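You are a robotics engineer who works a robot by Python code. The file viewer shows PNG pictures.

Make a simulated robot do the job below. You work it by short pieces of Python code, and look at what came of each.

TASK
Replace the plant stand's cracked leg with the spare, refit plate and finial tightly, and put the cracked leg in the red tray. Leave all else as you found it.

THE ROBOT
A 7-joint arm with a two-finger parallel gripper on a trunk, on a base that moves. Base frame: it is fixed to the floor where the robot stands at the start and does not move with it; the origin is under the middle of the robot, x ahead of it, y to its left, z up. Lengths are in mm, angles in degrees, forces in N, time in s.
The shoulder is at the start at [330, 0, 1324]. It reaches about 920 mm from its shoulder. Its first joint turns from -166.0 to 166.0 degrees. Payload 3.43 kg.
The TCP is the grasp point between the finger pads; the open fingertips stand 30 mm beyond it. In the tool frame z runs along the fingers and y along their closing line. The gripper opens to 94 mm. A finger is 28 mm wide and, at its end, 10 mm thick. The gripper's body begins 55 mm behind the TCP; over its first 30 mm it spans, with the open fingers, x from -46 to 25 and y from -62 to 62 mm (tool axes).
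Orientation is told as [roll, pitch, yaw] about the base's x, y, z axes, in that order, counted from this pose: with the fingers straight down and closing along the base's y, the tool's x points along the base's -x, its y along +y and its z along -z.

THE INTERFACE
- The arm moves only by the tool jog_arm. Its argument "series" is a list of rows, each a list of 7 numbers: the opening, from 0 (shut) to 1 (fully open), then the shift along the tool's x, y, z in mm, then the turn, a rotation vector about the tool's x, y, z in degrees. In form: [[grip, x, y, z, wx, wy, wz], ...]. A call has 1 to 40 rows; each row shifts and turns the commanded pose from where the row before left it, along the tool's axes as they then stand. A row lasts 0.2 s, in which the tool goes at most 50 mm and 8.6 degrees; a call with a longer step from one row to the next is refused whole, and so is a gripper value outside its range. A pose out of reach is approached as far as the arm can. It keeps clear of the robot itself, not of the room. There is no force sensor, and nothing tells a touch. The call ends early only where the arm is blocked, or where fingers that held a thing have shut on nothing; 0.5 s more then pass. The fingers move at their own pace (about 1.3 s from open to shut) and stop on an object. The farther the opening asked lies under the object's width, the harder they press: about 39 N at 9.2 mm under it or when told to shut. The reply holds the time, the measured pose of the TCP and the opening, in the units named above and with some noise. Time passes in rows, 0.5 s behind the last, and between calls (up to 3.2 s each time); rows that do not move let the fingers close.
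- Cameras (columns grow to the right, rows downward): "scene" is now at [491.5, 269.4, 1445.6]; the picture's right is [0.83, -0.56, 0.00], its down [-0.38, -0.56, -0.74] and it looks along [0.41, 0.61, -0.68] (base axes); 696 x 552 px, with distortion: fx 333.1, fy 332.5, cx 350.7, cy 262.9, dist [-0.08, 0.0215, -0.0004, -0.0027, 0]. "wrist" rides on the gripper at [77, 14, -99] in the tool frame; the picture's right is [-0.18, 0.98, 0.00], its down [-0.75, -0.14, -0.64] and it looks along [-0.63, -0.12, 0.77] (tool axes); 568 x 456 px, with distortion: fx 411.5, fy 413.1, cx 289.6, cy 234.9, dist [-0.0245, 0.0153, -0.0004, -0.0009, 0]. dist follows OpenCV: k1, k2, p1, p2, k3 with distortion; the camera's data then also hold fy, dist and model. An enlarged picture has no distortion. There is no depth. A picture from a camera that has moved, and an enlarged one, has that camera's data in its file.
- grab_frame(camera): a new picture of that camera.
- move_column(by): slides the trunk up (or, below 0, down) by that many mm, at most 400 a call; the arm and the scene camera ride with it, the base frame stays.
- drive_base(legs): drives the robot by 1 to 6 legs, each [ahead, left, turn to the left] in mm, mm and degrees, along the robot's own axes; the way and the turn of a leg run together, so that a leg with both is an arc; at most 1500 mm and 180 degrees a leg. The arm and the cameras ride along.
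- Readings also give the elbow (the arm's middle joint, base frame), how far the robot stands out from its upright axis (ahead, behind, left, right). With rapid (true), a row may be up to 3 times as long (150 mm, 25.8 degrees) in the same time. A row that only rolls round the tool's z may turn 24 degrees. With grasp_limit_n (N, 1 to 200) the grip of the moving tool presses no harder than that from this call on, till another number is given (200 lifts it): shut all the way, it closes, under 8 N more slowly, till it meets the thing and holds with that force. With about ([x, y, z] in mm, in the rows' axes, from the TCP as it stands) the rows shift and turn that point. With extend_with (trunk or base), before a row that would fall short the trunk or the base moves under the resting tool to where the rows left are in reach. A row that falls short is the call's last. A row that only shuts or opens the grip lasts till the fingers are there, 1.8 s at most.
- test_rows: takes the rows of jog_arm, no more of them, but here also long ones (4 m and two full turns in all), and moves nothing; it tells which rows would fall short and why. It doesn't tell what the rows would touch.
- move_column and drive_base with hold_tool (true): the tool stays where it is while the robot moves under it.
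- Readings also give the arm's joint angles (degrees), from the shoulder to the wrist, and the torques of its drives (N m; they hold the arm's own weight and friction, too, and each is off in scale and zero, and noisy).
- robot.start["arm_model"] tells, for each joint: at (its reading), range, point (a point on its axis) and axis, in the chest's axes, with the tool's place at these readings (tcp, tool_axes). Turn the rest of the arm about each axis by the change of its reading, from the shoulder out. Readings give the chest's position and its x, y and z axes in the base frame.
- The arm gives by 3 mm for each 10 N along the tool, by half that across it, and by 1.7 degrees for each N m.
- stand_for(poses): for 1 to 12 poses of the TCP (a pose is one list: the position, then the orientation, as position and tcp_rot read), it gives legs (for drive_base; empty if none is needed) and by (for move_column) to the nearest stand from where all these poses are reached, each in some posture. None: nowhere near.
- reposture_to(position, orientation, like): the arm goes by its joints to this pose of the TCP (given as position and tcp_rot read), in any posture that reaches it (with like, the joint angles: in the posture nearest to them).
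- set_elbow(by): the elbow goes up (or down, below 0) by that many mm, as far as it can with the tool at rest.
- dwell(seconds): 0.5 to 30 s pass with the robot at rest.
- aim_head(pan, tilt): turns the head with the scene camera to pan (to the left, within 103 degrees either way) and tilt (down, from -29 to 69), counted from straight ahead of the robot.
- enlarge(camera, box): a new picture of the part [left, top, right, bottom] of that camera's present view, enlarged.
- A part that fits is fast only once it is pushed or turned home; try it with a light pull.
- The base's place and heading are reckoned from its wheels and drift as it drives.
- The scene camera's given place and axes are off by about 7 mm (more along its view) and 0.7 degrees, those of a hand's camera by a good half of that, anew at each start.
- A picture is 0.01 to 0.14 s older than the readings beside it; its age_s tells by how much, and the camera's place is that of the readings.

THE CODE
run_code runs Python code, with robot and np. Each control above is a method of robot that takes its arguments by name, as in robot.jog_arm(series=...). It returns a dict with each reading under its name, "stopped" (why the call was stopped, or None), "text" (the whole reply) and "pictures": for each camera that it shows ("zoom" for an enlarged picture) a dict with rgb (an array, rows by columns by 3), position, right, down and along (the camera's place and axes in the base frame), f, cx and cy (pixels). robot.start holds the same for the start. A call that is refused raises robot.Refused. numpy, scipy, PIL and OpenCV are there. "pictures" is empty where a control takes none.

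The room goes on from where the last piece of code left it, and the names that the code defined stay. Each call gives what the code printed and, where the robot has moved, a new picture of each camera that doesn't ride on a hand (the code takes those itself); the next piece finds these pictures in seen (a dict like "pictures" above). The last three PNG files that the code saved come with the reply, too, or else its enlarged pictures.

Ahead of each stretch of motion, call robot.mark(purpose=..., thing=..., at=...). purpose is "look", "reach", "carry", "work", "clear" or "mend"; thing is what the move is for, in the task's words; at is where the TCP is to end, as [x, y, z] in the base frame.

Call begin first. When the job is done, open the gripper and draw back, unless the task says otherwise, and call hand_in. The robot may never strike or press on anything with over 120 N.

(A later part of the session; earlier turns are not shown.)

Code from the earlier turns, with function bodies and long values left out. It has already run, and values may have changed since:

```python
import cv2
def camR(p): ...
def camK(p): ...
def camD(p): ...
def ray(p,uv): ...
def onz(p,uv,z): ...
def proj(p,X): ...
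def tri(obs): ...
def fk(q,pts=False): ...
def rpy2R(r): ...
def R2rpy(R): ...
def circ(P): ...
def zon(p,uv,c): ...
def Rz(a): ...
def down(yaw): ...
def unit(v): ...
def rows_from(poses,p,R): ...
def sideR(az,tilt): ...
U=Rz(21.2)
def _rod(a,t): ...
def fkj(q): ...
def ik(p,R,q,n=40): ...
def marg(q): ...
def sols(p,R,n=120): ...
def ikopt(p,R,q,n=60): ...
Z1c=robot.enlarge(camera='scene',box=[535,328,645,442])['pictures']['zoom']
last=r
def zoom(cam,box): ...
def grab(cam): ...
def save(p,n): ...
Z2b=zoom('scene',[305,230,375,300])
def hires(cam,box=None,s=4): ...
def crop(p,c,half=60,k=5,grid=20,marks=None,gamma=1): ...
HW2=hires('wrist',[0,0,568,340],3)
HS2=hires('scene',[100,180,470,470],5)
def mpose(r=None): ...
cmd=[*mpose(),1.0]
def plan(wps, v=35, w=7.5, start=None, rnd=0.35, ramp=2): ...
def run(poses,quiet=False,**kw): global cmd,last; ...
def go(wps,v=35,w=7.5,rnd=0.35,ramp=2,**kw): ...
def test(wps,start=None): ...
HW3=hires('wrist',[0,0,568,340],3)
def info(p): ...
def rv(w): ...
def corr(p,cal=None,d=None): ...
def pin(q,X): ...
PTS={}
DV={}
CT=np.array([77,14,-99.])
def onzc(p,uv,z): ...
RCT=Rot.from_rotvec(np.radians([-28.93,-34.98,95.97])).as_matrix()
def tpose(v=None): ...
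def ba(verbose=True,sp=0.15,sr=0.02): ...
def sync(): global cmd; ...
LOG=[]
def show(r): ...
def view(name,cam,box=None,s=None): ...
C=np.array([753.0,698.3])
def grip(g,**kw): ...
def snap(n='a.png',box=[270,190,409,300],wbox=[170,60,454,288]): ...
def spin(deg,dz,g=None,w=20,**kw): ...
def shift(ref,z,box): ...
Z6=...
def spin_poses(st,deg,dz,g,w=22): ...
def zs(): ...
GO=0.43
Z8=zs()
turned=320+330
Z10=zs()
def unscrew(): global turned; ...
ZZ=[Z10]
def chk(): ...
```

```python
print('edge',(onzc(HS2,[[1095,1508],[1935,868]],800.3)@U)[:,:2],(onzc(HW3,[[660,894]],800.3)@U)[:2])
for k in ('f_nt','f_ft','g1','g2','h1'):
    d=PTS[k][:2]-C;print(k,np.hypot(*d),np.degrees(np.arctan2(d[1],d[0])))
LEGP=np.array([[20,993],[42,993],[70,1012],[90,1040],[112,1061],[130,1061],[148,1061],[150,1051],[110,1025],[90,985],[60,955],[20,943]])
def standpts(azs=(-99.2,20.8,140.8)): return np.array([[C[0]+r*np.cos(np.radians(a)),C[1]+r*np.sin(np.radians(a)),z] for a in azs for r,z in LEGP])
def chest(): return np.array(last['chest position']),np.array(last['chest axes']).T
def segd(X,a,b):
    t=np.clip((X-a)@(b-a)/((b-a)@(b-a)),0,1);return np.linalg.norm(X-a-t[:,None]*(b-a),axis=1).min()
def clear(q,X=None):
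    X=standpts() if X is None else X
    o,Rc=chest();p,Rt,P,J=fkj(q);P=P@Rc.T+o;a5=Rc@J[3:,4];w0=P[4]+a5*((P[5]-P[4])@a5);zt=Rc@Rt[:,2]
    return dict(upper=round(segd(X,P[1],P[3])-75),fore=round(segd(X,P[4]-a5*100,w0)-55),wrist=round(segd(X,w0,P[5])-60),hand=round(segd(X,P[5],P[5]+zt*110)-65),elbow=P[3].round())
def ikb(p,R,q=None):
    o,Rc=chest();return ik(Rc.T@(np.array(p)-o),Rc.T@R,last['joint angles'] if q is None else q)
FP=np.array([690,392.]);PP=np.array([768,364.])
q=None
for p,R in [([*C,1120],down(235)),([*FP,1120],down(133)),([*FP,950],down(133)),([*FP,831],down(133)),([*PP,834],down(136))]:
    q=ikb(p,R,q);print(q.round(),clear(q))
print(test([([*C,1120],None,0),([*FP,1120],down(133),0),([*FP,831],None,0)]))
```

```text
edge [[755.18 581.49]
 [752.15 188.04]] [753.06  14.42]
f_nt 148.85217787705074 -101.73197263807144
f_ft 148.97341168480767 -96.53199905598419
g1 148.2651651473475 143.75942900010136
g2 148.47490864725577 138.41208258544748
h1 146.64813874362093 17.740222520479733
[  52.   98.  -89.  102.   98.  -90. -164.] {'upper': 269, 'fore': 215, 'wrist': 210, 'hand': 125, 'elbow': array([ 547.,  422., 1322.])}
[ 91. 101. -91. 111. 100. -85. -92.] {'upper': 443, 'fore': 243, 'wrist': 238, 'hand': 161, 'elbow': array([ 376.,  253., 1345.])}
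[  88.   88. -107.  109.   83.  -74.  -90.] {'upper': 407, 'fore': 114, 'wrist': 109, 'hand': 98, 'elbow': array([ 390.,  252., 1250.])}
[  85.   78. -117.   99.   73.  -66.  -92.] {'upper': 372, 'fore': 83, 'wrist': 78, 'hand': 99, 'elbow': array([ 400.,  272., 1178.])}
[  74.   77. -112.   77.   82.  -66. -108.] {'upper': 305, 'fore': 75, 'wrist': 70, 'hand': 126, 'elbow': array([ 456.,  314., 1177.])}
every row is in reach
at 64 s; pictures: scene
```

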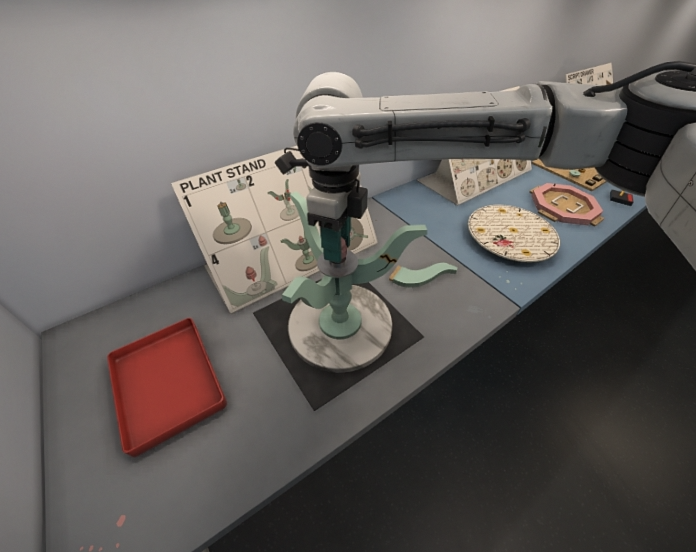

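```python
FP=np.array([700,405.]);PP=np.array([768,362.])
robot.mark(purpose='carry',thing='finial',at=[*FP,831])
P=plan([([*C,1125],None,0),([680,540,1125],down(175),0),([*FP,1040],down(145),0),([*FP,900],down(133),0),([*FP,842],None,0)],v=40,w=8.3,ramp=3)
print(len(P));run(P)
view('HW11','wrist');save(HW11,'a.png')
uv=proj(seen['scene'],[*FP,830]);view('HS11','scene',[uv[0]-58,uv[1]-50,uv[0]+58,uv[1]+42],6);save(HS11,'b.png')
```

```text
22
t 69.1 stop None pos [699.1 404.5 844. ] rot [ -0.22   0.2  133.4 ] open 30.4 | err [-0.91 -0.52  1.99] [ 0.01 -0.3   0.4 ] 
   q [84.0, 78.0, -114.8, 99.1, 72.8, -67.9, -91.1] tq [-1.48, 19.13, 8.26, 1.71, -1.0, -0.29, 0.0]
at 69 s; pictures: scene, a.png, b.png
```

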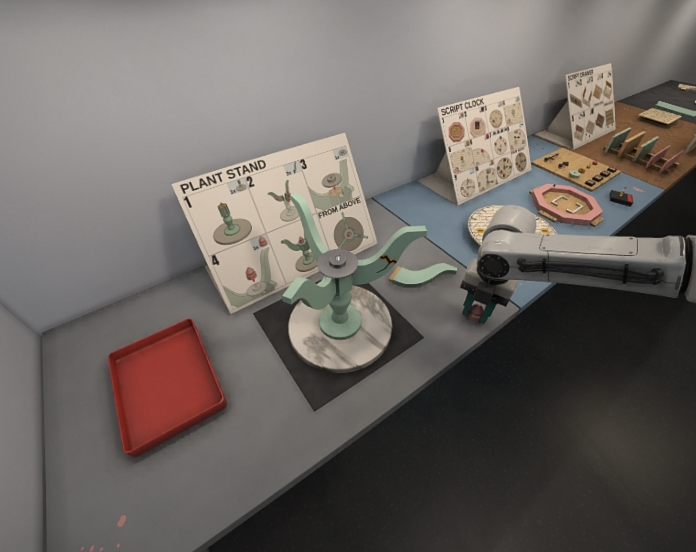

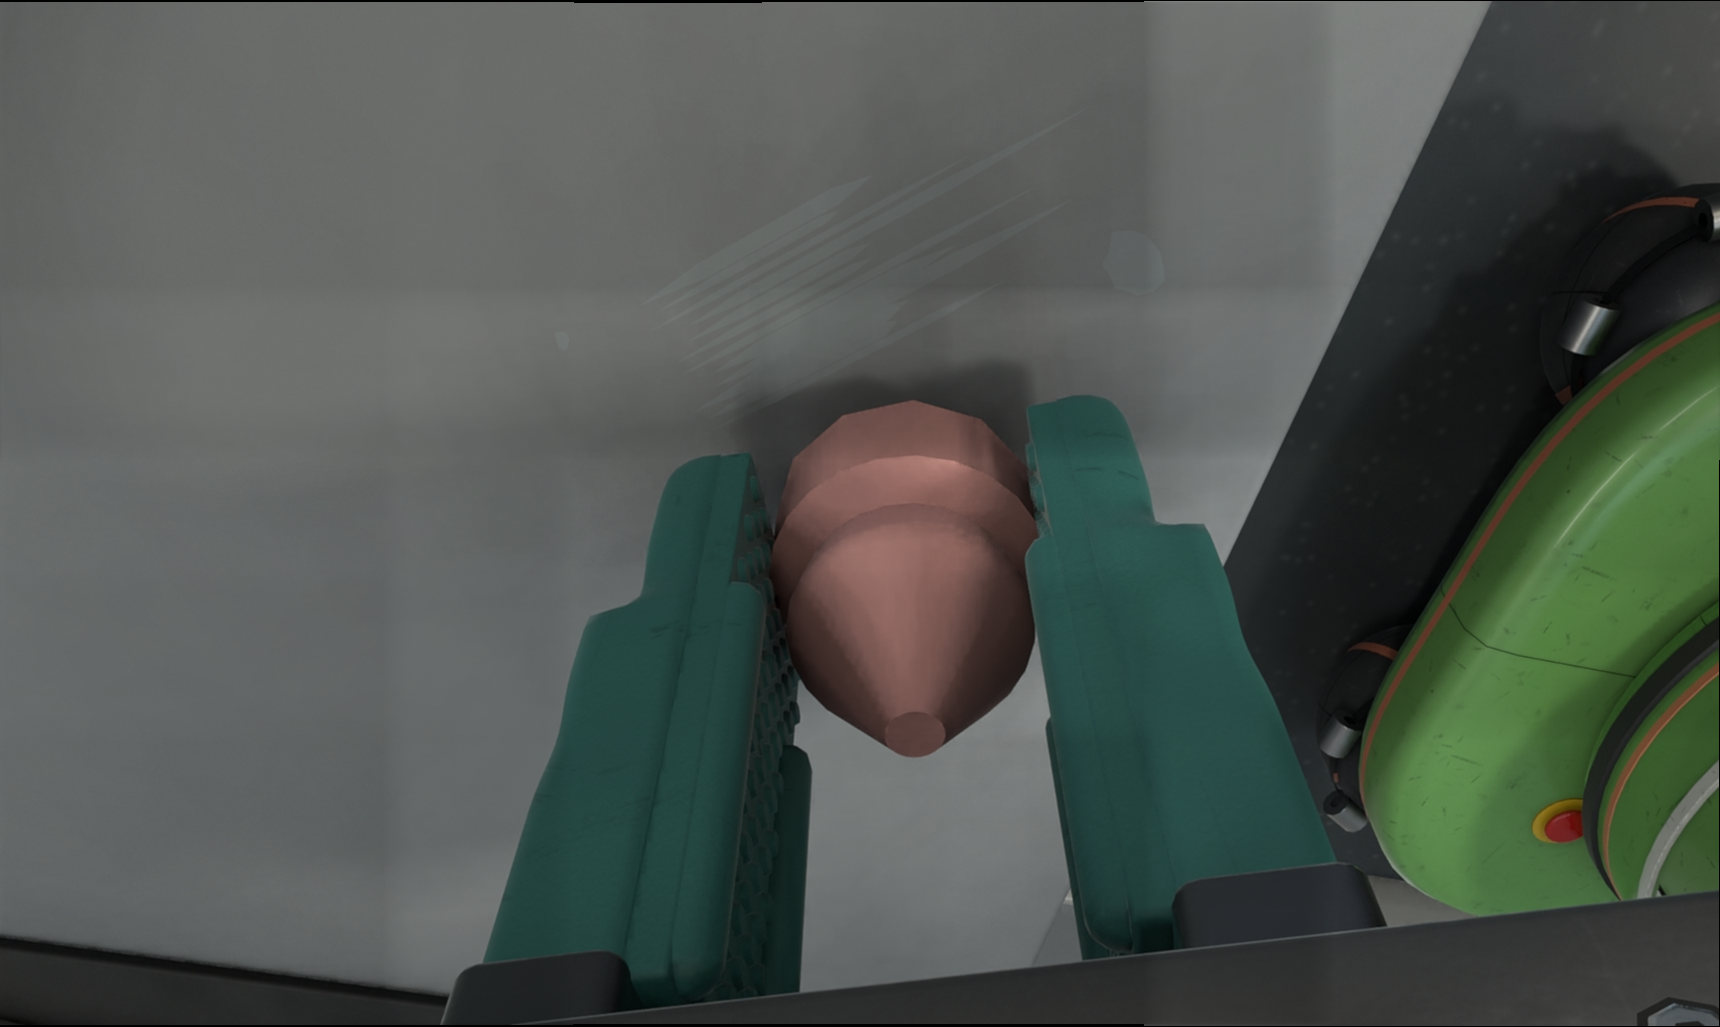

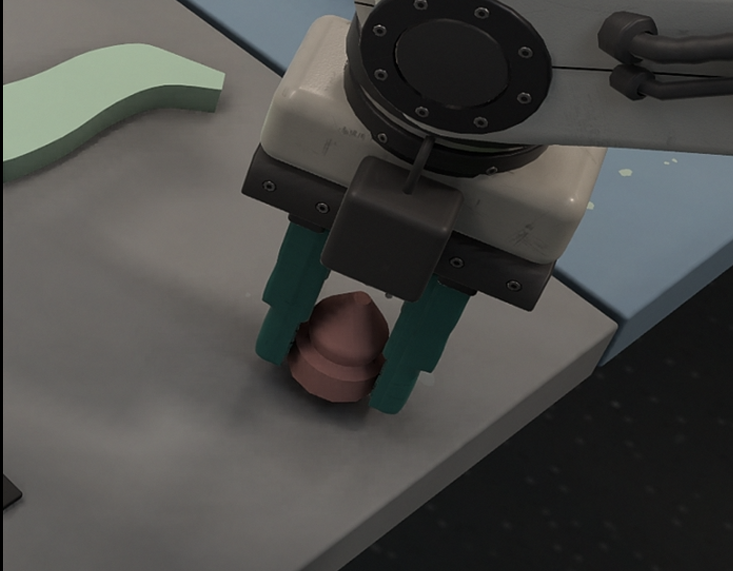

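```python
print(tri([(corr(HW11),(1135,262)),(corr(HW2),(283,287)),(corr(HW3),(659,778))]))
go([([*FP,829.8],None,0)],v=4,ramp=1)
view('HW12','wrist');save(HW12,'a.png')
Z12=zs();save(Z12,'b.png')
```

```text
(array([692.17, 367.56, 799.23]), [array([-2. ,  2.2]), array([-1.5, -1.3]), array([1.1, 0.1])])
t 70.3 stop None pos [699.9 403.5 833.3] rot [ -0.14   0.32 132.88] open 30.4 | err [-0.08 -1.49  3.51] [-0.14 -0.32 -0.12] 
   q [83.6, 76.9, -115.2, 97.7, 72.1, -67.3, -91.1] tq [-0.22, 17.51, 7.45, 3.37, -0.59, -0.03, 0.05]
at 70 s; pictures: scene, a.png, b.png
```

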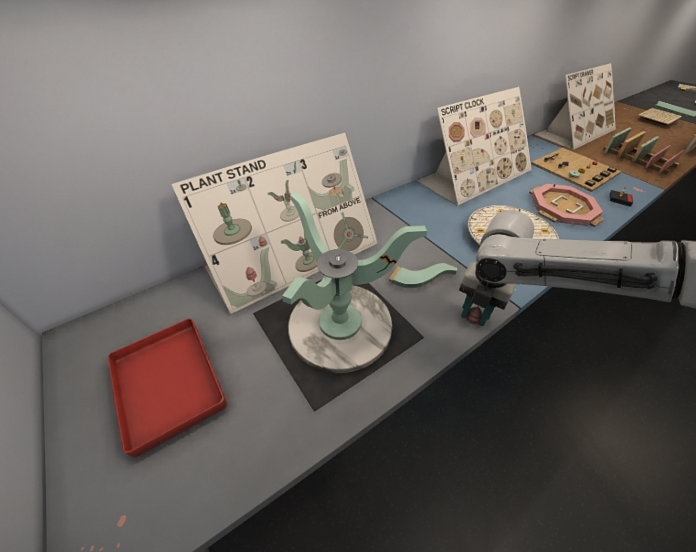

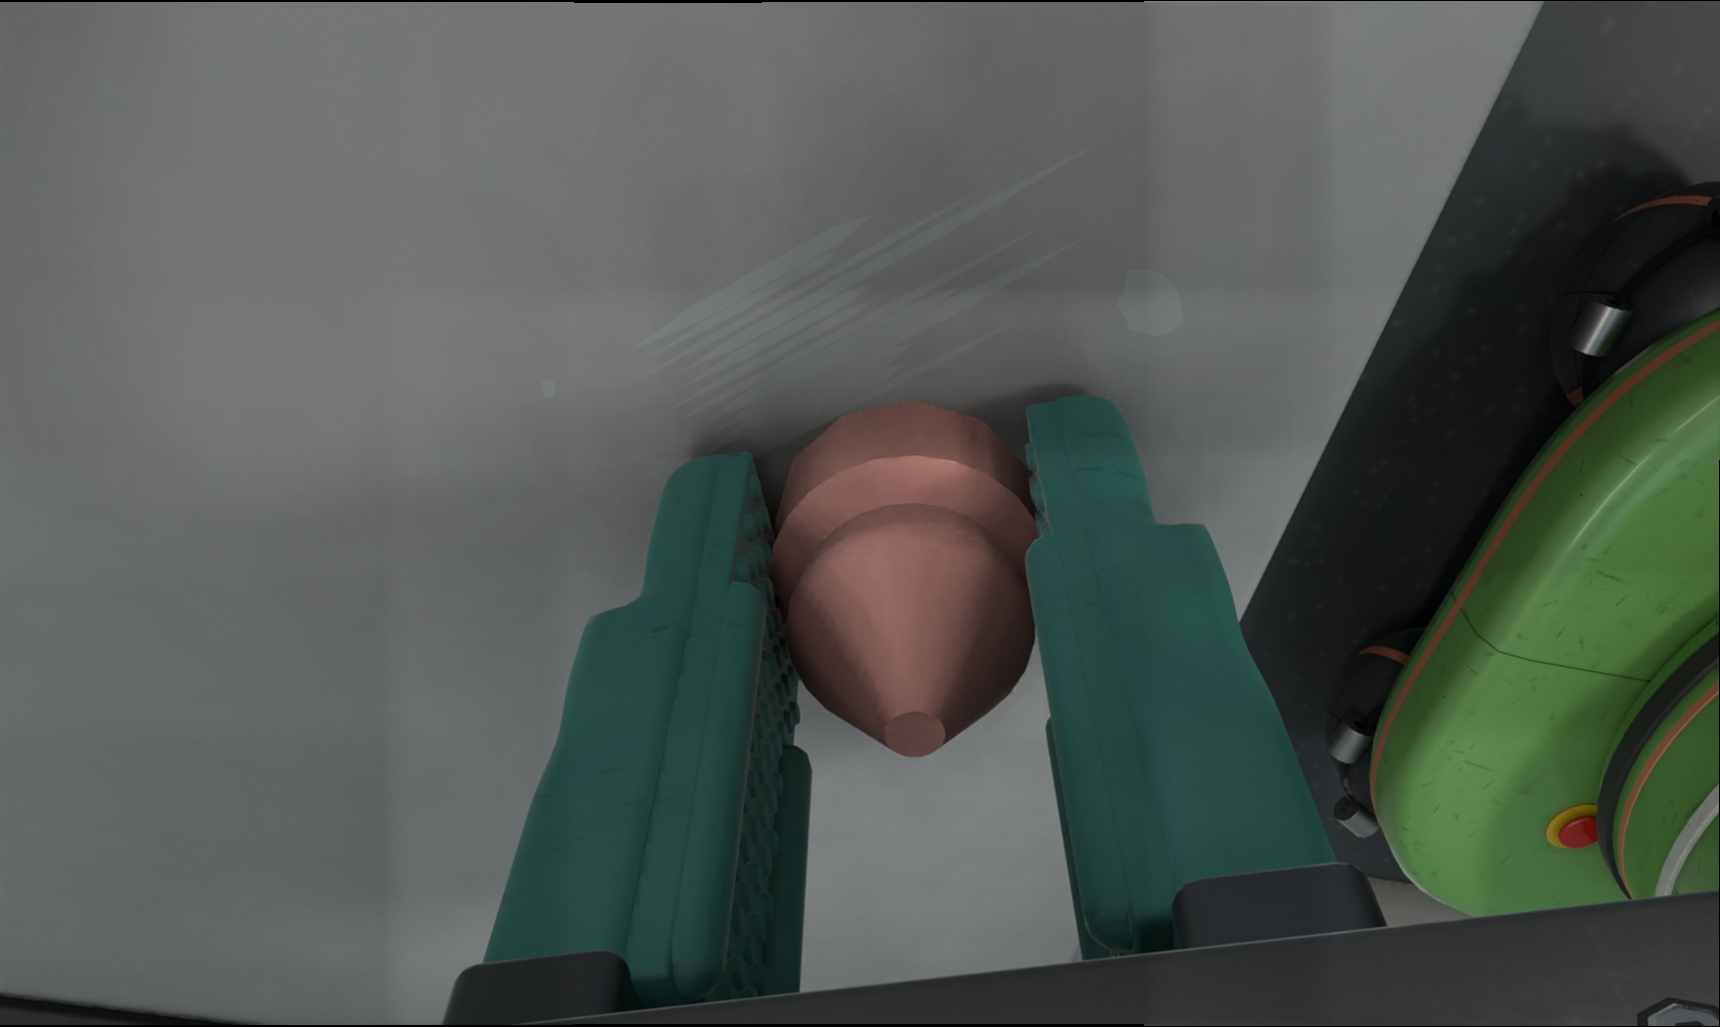

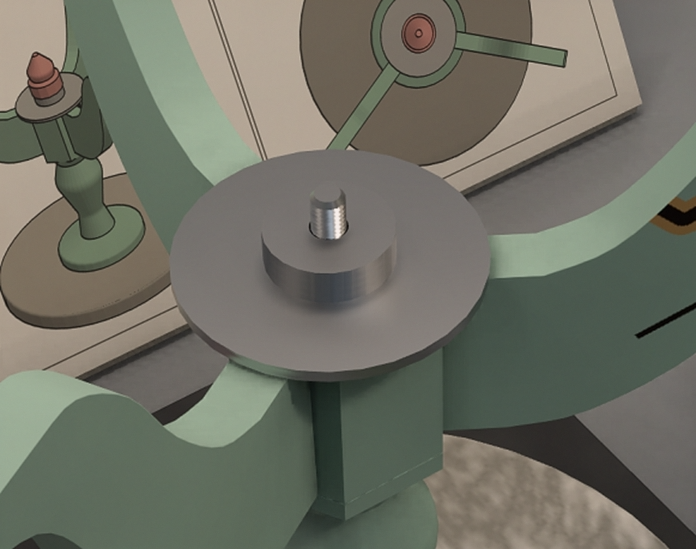

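```python
robot.mark(purpose='clear',thing='finial',at=[*FP,900])
run([(0.5,cmd[0],cmd[1])])
view('HW13','wrist',[200,40,420,280]);save(HW13,'c.png');FCMD=list(cmd)
robot.mark(purpose='reach',thing='plate',at=[*C,1028])
P=plan([([*FP,900],None,0.5),([*FP,1050],down(140),0.5),([700,540,1130],down(155),0.5),([*C,1130],down(169),0.5),([*C,1065],None,0.5)],v=42,w=8.3,ramp=3)
run(P)
view('HW14','wrist');save(HW14,'a.png')
Z14=zs();save(Z14,'b.png')
```

```text
t 71.1 stop None pos [700.7 403.8 831.6] rot [ -0.21   0.27 133.04] open 47.1 | err [ 0.67 -1.16  1.79] [-0.05 -0.34  0.04] 
   q [83.5, 76.8, -115.3, 97.6, 71.9, -67.3, -91.1] tq [-0.51, 18.98, 8.33, 2.77, -1.13, -0.07, 0.01]
t 75.4 stop None pos [ 750.9  697.6 1069.2] rot [ -0.08   0.29 169.16] open 47.1 | err [-2.08 -0.73  4.23] [ 0.02 -0.3   0.16] 
   q [52.4, 96.2, -95.7, 103.0, 94.5, -82.9, -98.0] tq [-1.39, 19.44, 9.48, -0.21, -1.35, 0.14, 0.02]
at 75 s; pictures: scene, c.png, a.png, b.png
```

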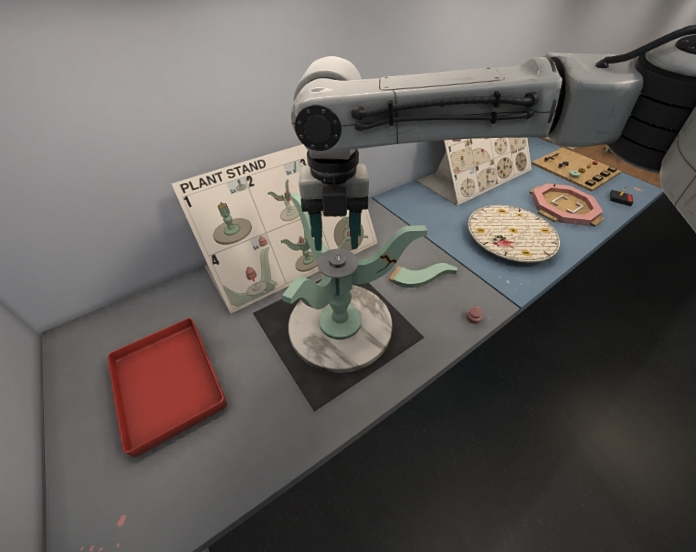

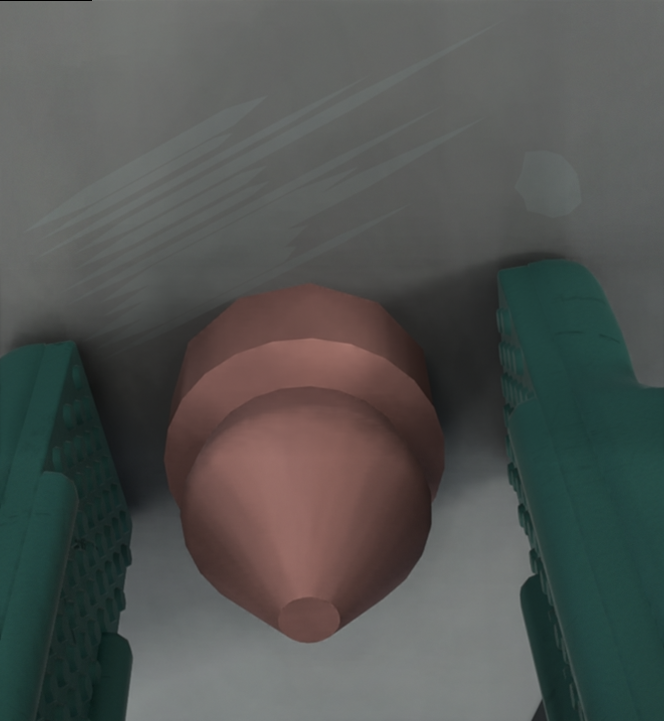

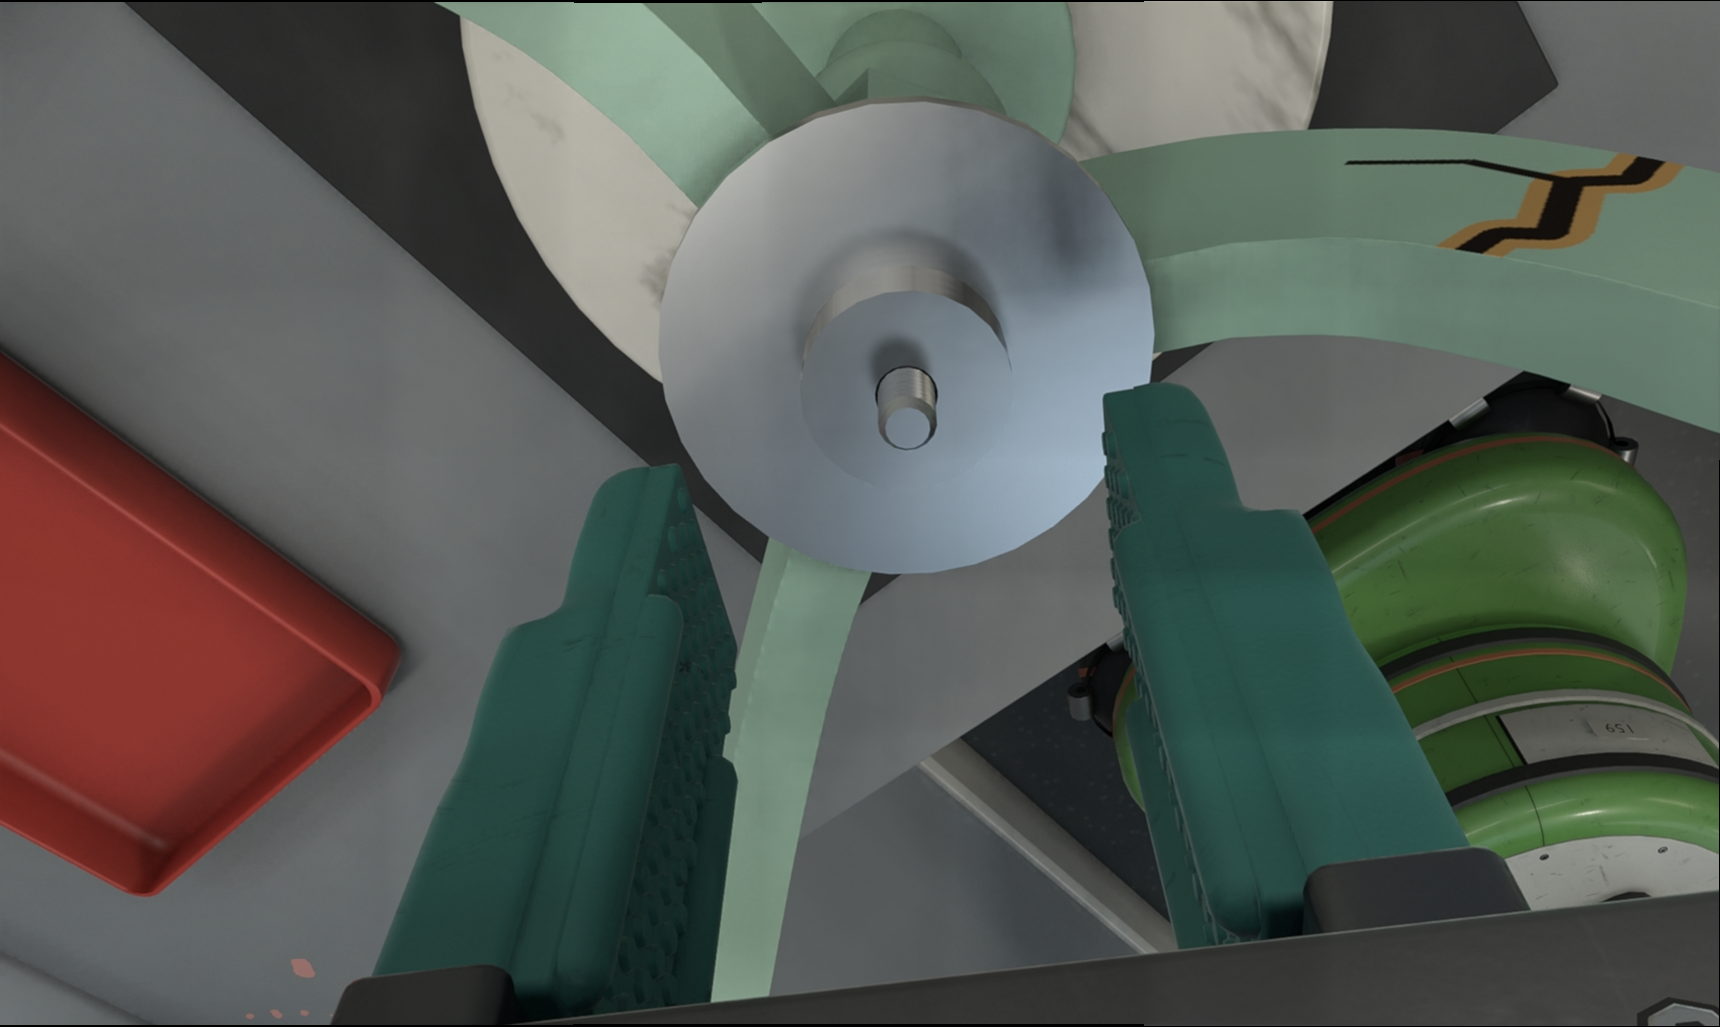

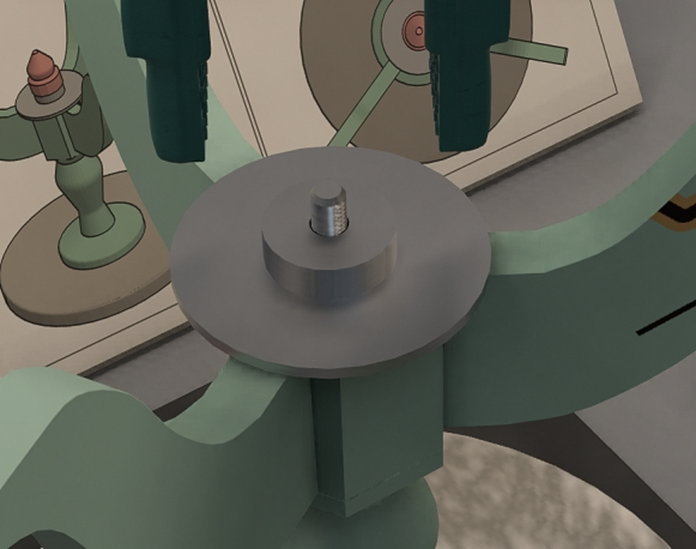

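```python
def toolcam(v):
    # the wrist picture with its pose given in the tool frame
    q=dict(v);q.update(position=CT.copy(),right=RCT[:,0],down=RCT[:,1],along=RCT[:,2],cam='wrist',old=False);return corr(q)
print('stud by scene',zon(corr(Z14),[328,190],C),zon(corr(Z12),[328,193],C),'hole',zon(corr(Z12),[329,227],C))
print(tri([(corr(HW14),(907.5,428)),(corr(Z14),(328,190))]))
T=toolcam(HW14)
pl=[[659,330],[690,222],[780,134],[920,101],[1060,148],[1135,240],[1154,335],[1090,485],[1020,547],[900,574],[770,538],[680,420]]
for z in (68,70,72,74): print(z,circ(onz(T,pl,z)),onz(T,[907.5,428],z-20))
print(last['position'],[ (l[0]['position']-l[3][0]).round(1).tolist() for l in LOG])
p,R=tpose();print(pin(corr(Z14),p+R@[-14,24.4,30]),pin(corr(Z14),p+R@[-14,-24.4,30]),pin(corr(HW14),PTS['M1']))
```

```text
stud by scene [ 752.91  697.85 1014.88] [ 752.89  697.76 1014.95] hole [ 752.91  697.86 1004.72]
(array([ 752.34,  697.29, 1015.24]), [array([-4.8,  0.7]), array([3. , 0.1])])
68 (array([3.47, 1.15]), np.float64(35.17037738389609)) [ 4.24  1.13 48.  ]
70 (array([2.56, 1.04]), np.float64(35.592842595803155)) [ 3.21  1.   50.  ]
72 (array([1.64, 0.92]), np.float64(36.015307807710236)) [ 2.18  0.87 52.  ]
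74 (array([0.73, 0.8 ]), np.float64(36.4377730196173)) [ 1.15  0.74 54.  ]
[751.3, 698.1, 1066.7] [[-2.0, 0.1, -0.8], [-1.5, 0.0, -1.2], [-1.9, -0.3, -1.3], [0.1, -0.2, -1.5], [-2.1, -0.4, 0.5], [-1.1, -0.6, -2.0], [-1.1, -0.6, -4.9], [-1.5, -1.0, -2.7], [-1.2, -0.6, -4.2], [-0.5, -1.8, 1.9], [0.3, 0.4, 3.0], [-0.4, -0.2, 3.8], [0.1, -0.2, 2.9], [-1.7, -0.2, 1.7]]
[446.37 149.66] [212.44 159.57] [1551.37   85.01]
at 75 s; pictures: none, as the robot has not moved
```

```python
C2=C+[1.0,0.3]
go([([*C2,1026.2],None,0.5)],v=14,ramp=2)
view('HW15','wrist');save(HW15,'a.png')
Z15=zs();save(Z15,'b.png')
```

```text
t 76.7 stop None pos [ 752.9  696.9 1029.5] rot [ -0.1    0.24 169.28] open 47.1 | err [-1.12 -1.73  3.31] [ 0.05 -0.25  0.28] 
   q [51.8, 93.1, -99.2, 102.2, 90.8, -80.1, -97.9] tq [-0.84, 20.75, 9.66, 0.06, -1.16, -0.18, -0.03]
at 77 s; pictures: scene, a.png, b.png
```

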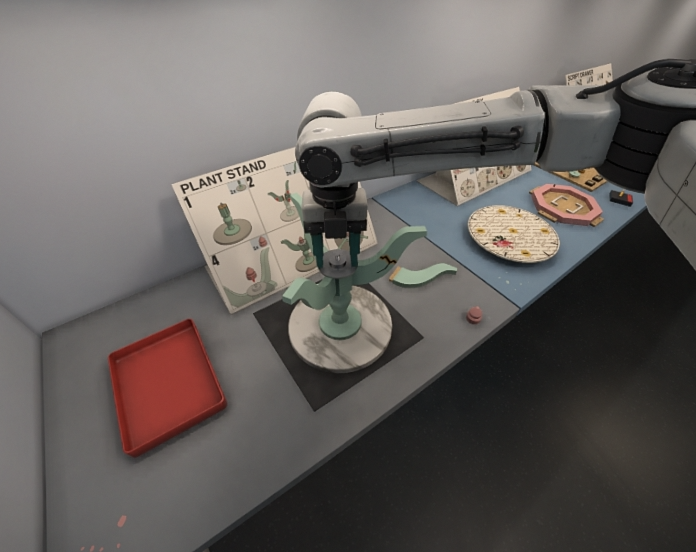

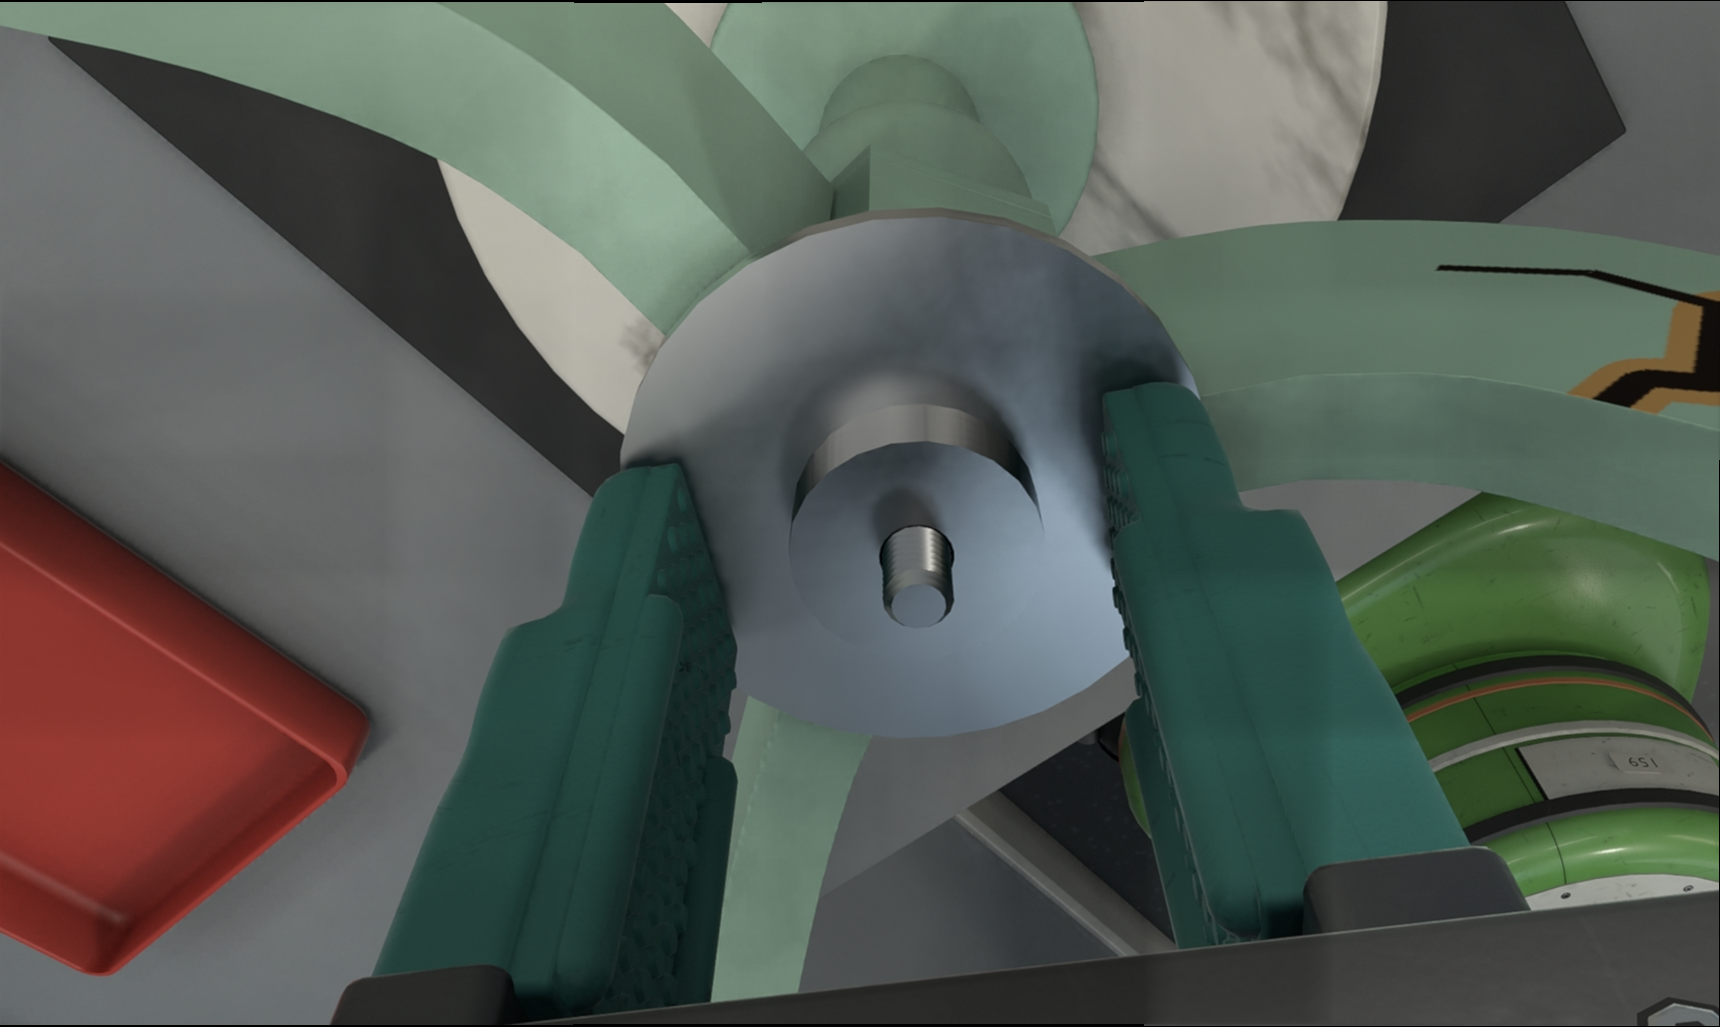

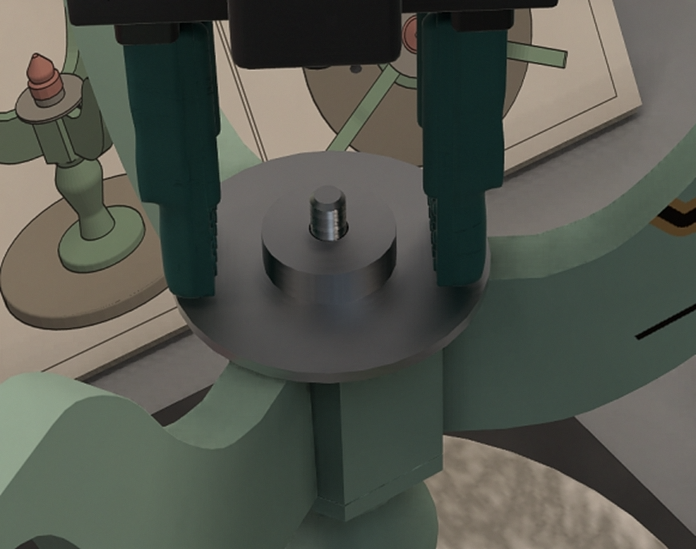

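```python
robot.mark(purpose='carry',thing='plate',at=[*PP,835])
grip(0)
view('HW16','wrist');Z16=zs();PCMD=list(cmd)
go([([*C2,1060],None,0)],v=7,ramp=2)
view('HW17','wrist');save(HW17,'a.png')
Z17=zs();save(np.hstack([Z16['rgb'],Z17['rgb']]),'b.png')
```

```text
t 77.9 stop None pos [ 752.9  696.3 1029.3] rot [ -0.07   0.23 169.28] open 28.1 | err [-1.14 -2.29  3.11] [ 0.02 -0.24  0.28] 
   q [51.9, 93.0, -99.2, 102.2, 90.8, -80.2, -97.9] tq [-1.49, 20.76, 10.59, 0.5, -1.16, 0.11, -0.09]
t 79.6 stop None pos [ 753.9  697.4 1061. ] rot [ -0.04   0.26 169.13] open 27.2 | err [-0.12 -1.15  0.96] [-0.01 -0.26  0.13] 
   q [52.2, 95.2, -96.0, 102.5, 93.5, -82.9, -98.2] tq [0.06, 21.33, 9.43, 0.4, -1.22, -0.04, -0.02]
at 80 s; pictures: scene, a.png, b.png
```

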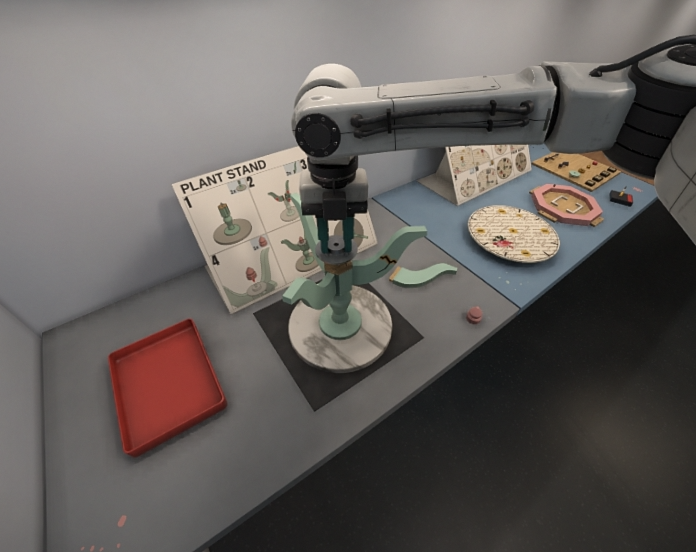

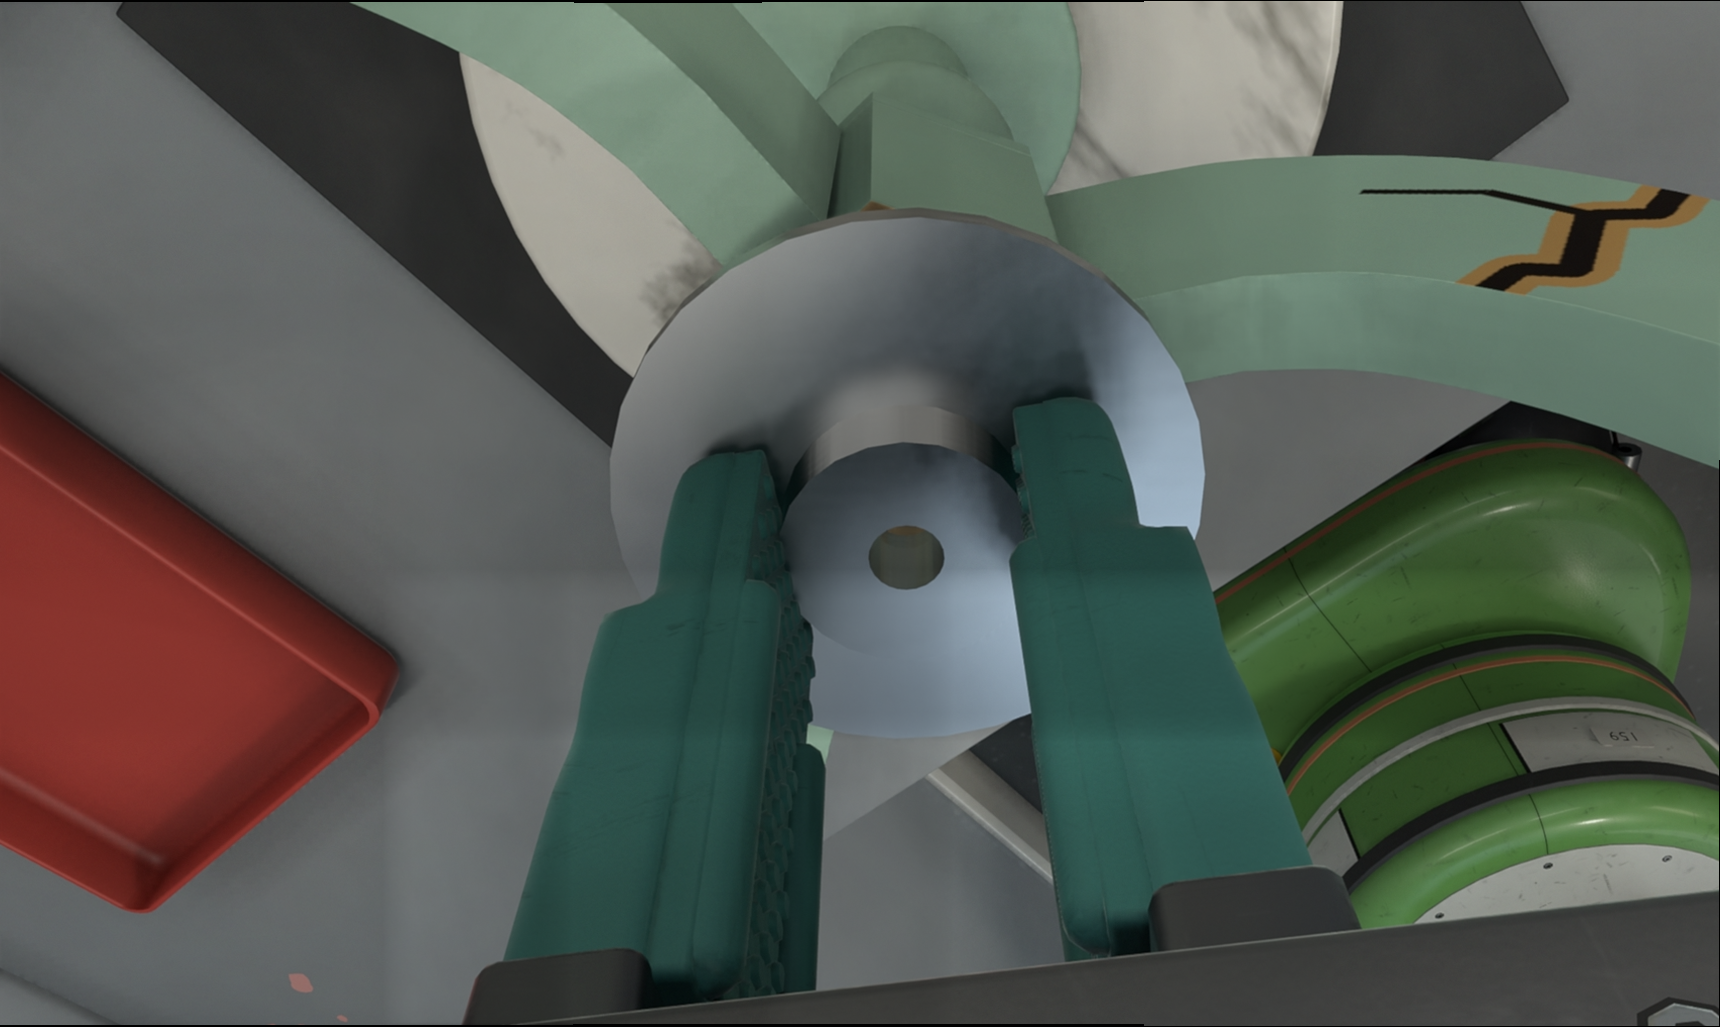

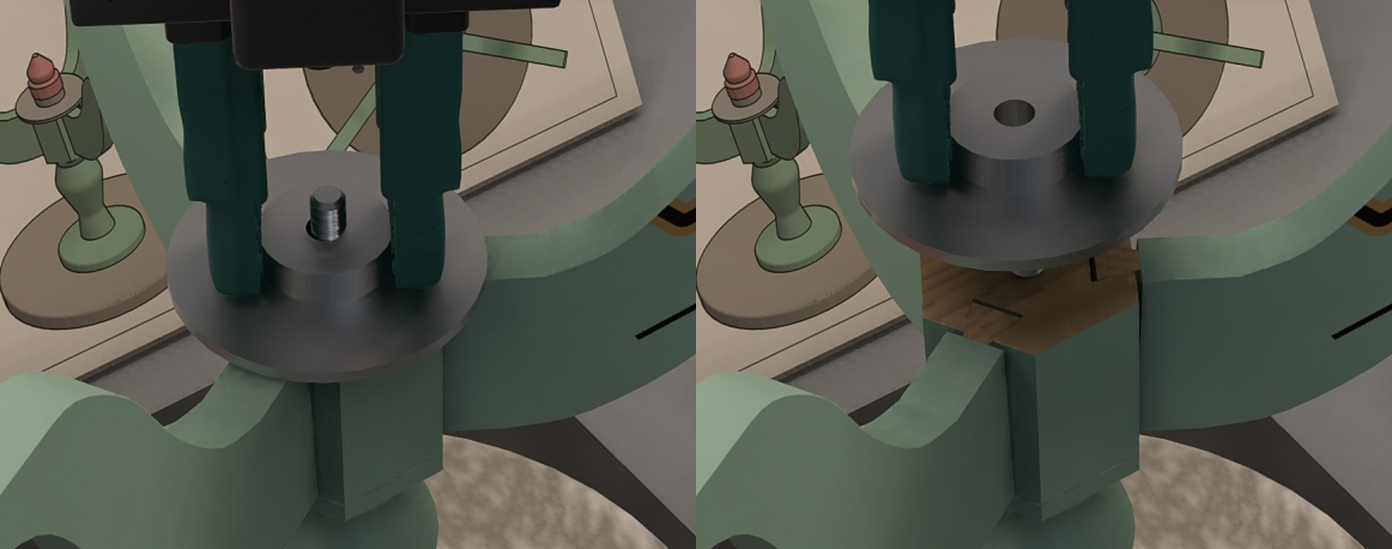

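```python
P=plan([([*C2,1135],None,0),([705,530,1135],down(158),0),([*PP,1050],down(150),0),([*PP,900],down(148),0),([*PP,843],None,0)],v=40,w=8.3,ramp=3)
P+=plan([([*PP,833.2],None,0)],v=4,ramp=1,start=[P[-1][1],P[-1][2],0])
run(P)
view('HW18','wrist',[150,20,470,280]);save(HW18,'a.png')
view('HS18','scene',[270,180,470,340],6);save(HS18,'b.png')
```

```text
t 84.5 stop None pos [769.1 361.3 836.1] rot [  0.14   0.06 148.35] open 27.2 | err [ 1.07 -0.74  2.88] [-0.15  0.02  0.35] 
   q [74.8, 75.8, -109.5, 76.3, 80.0, -68.1, -121.3] tq [0.09, 23.19, 8.59, 2.25, -1.24, 0.04, 0.13]
at 85 s; pictures: scene, a.png, b.png
```

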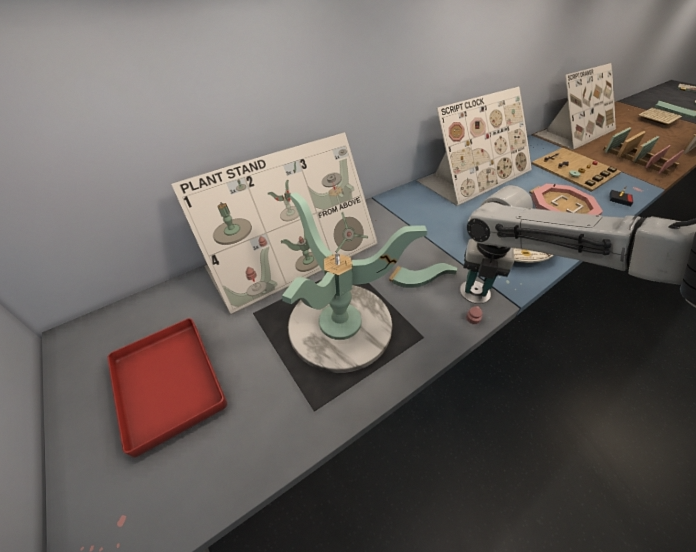

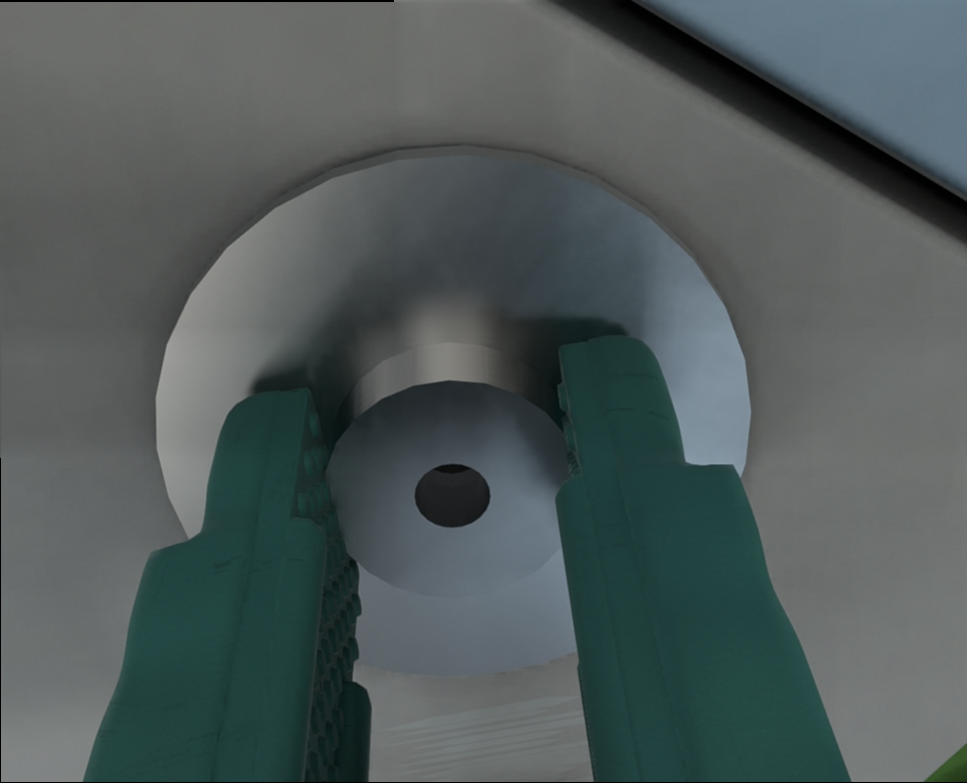

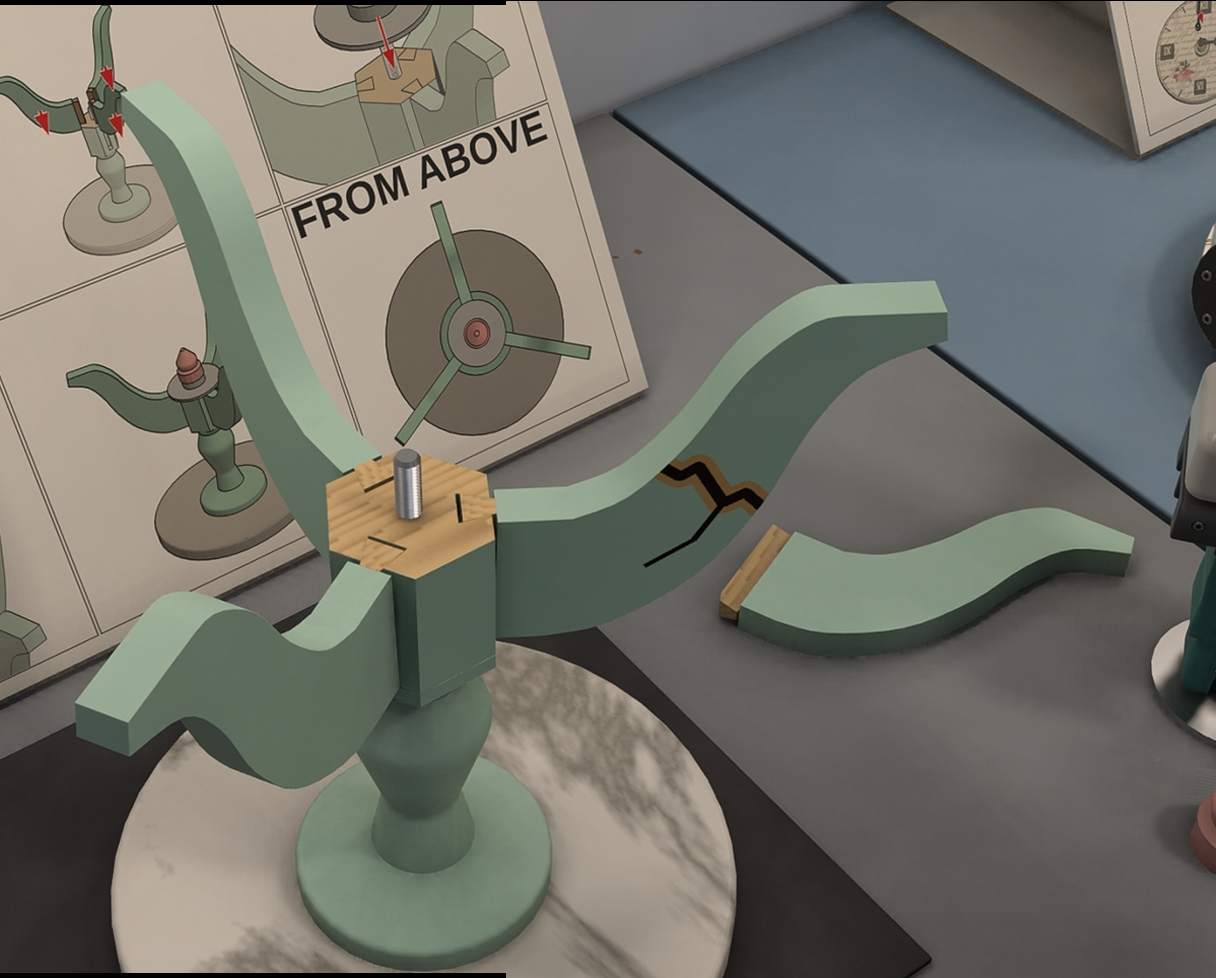

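```python
robot.mark(purpose='clear',thing='plate',at=[*PP,900])
run([(0.5,cmd[0],cmd[1])]);PLCMD=list(cmd)
view('HW19','wrist',[150,20,470,280])
def rect(v,O,e1,e2,r1,r2,k,grid=10,raw=False,gamma=1):
    q=v if 'R' in v else corr(v,d=DV.get(v.get('name')))
    a=np.arange(r1[0]*k,r1[1]*k)/k;b=np.arange(r2[1]*k,r2[0]*k,-1)/k
    X=np.array(O)+a[None,:,None]*np.array(e1)+b[:,None,None]*np.array(e2);uv=pin(q,X).astype(np.float32)
    im=cv2.remap(v['rgb'],uv[...,0],uv[...,1],cv2.INTER_CUBIC)
    if gamma!=1: im=(255*(im/255.)**gamma).astype(np.uint8)
    if raw: return im
    for x in range(int(-(-r1[0]//grid)*grid),int(r1[1]),grid):
        cv2.putText(im,str(x),(int((x-r1[0])*k)-8,12),0,0.4,(255,255,0),1)
        for y in range(int(-(-r2[0]//grid)*grid),int(r2[1]),grid):
            cv2.circle(im,(int((x-r1[0])*k),int((r2[1]-y)*k)),1,(255,0,255),-1);cv2.putText(im,str(y),(0,int((r2[1]-y)*k)+4),0,0.4,(255,255,0),1)
    return im
sO=PTS['sp_rt'].copy();sO[2]=813.8;ez=unit(np.r_[(PTS['sp_rt']-PTS['sp_rb'])[:2],0]);er=np.cross(ez,[0,0,1])
save(rect(Z1c,sO,er,ez,(-20,135),(-60,80),7),'a.png')
AZ=-99.2;ER=Rz(AZ)@[1,0,0];ET=Rz(AZ)@[0,1,0];EZ=np.array([0,0,1.])
save(rect(HS18,[*C,993],ER,ET,(-35,50),(-35,35),12,5),'b.png')
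save(np.hstack([crop(HW6,(1590,260),70,4,gamma=0.7),crop(HW2,(820,610),40,7,gamma=0.7),crop(HW3,(1120,550),70,4,gamma=0.7)]),'c.png')
```

```text
t 85.3 stop None pos [769.2 361.2 835.7] rot [  0.14   0.06 148.35] open 47.3 | err [ 1.17 -0.84  2.48] [-0.15  0.02  0.35] 
   q [74.7, 75.7, -109.5, 76.1, 80.0, -68.1, -121.3] tq [-0.18, 22.18, 6.86, 2.07, -0.95, -0.07, 0.06]
at 85 s; pictures: scene, a.png, b.png, c.png
```

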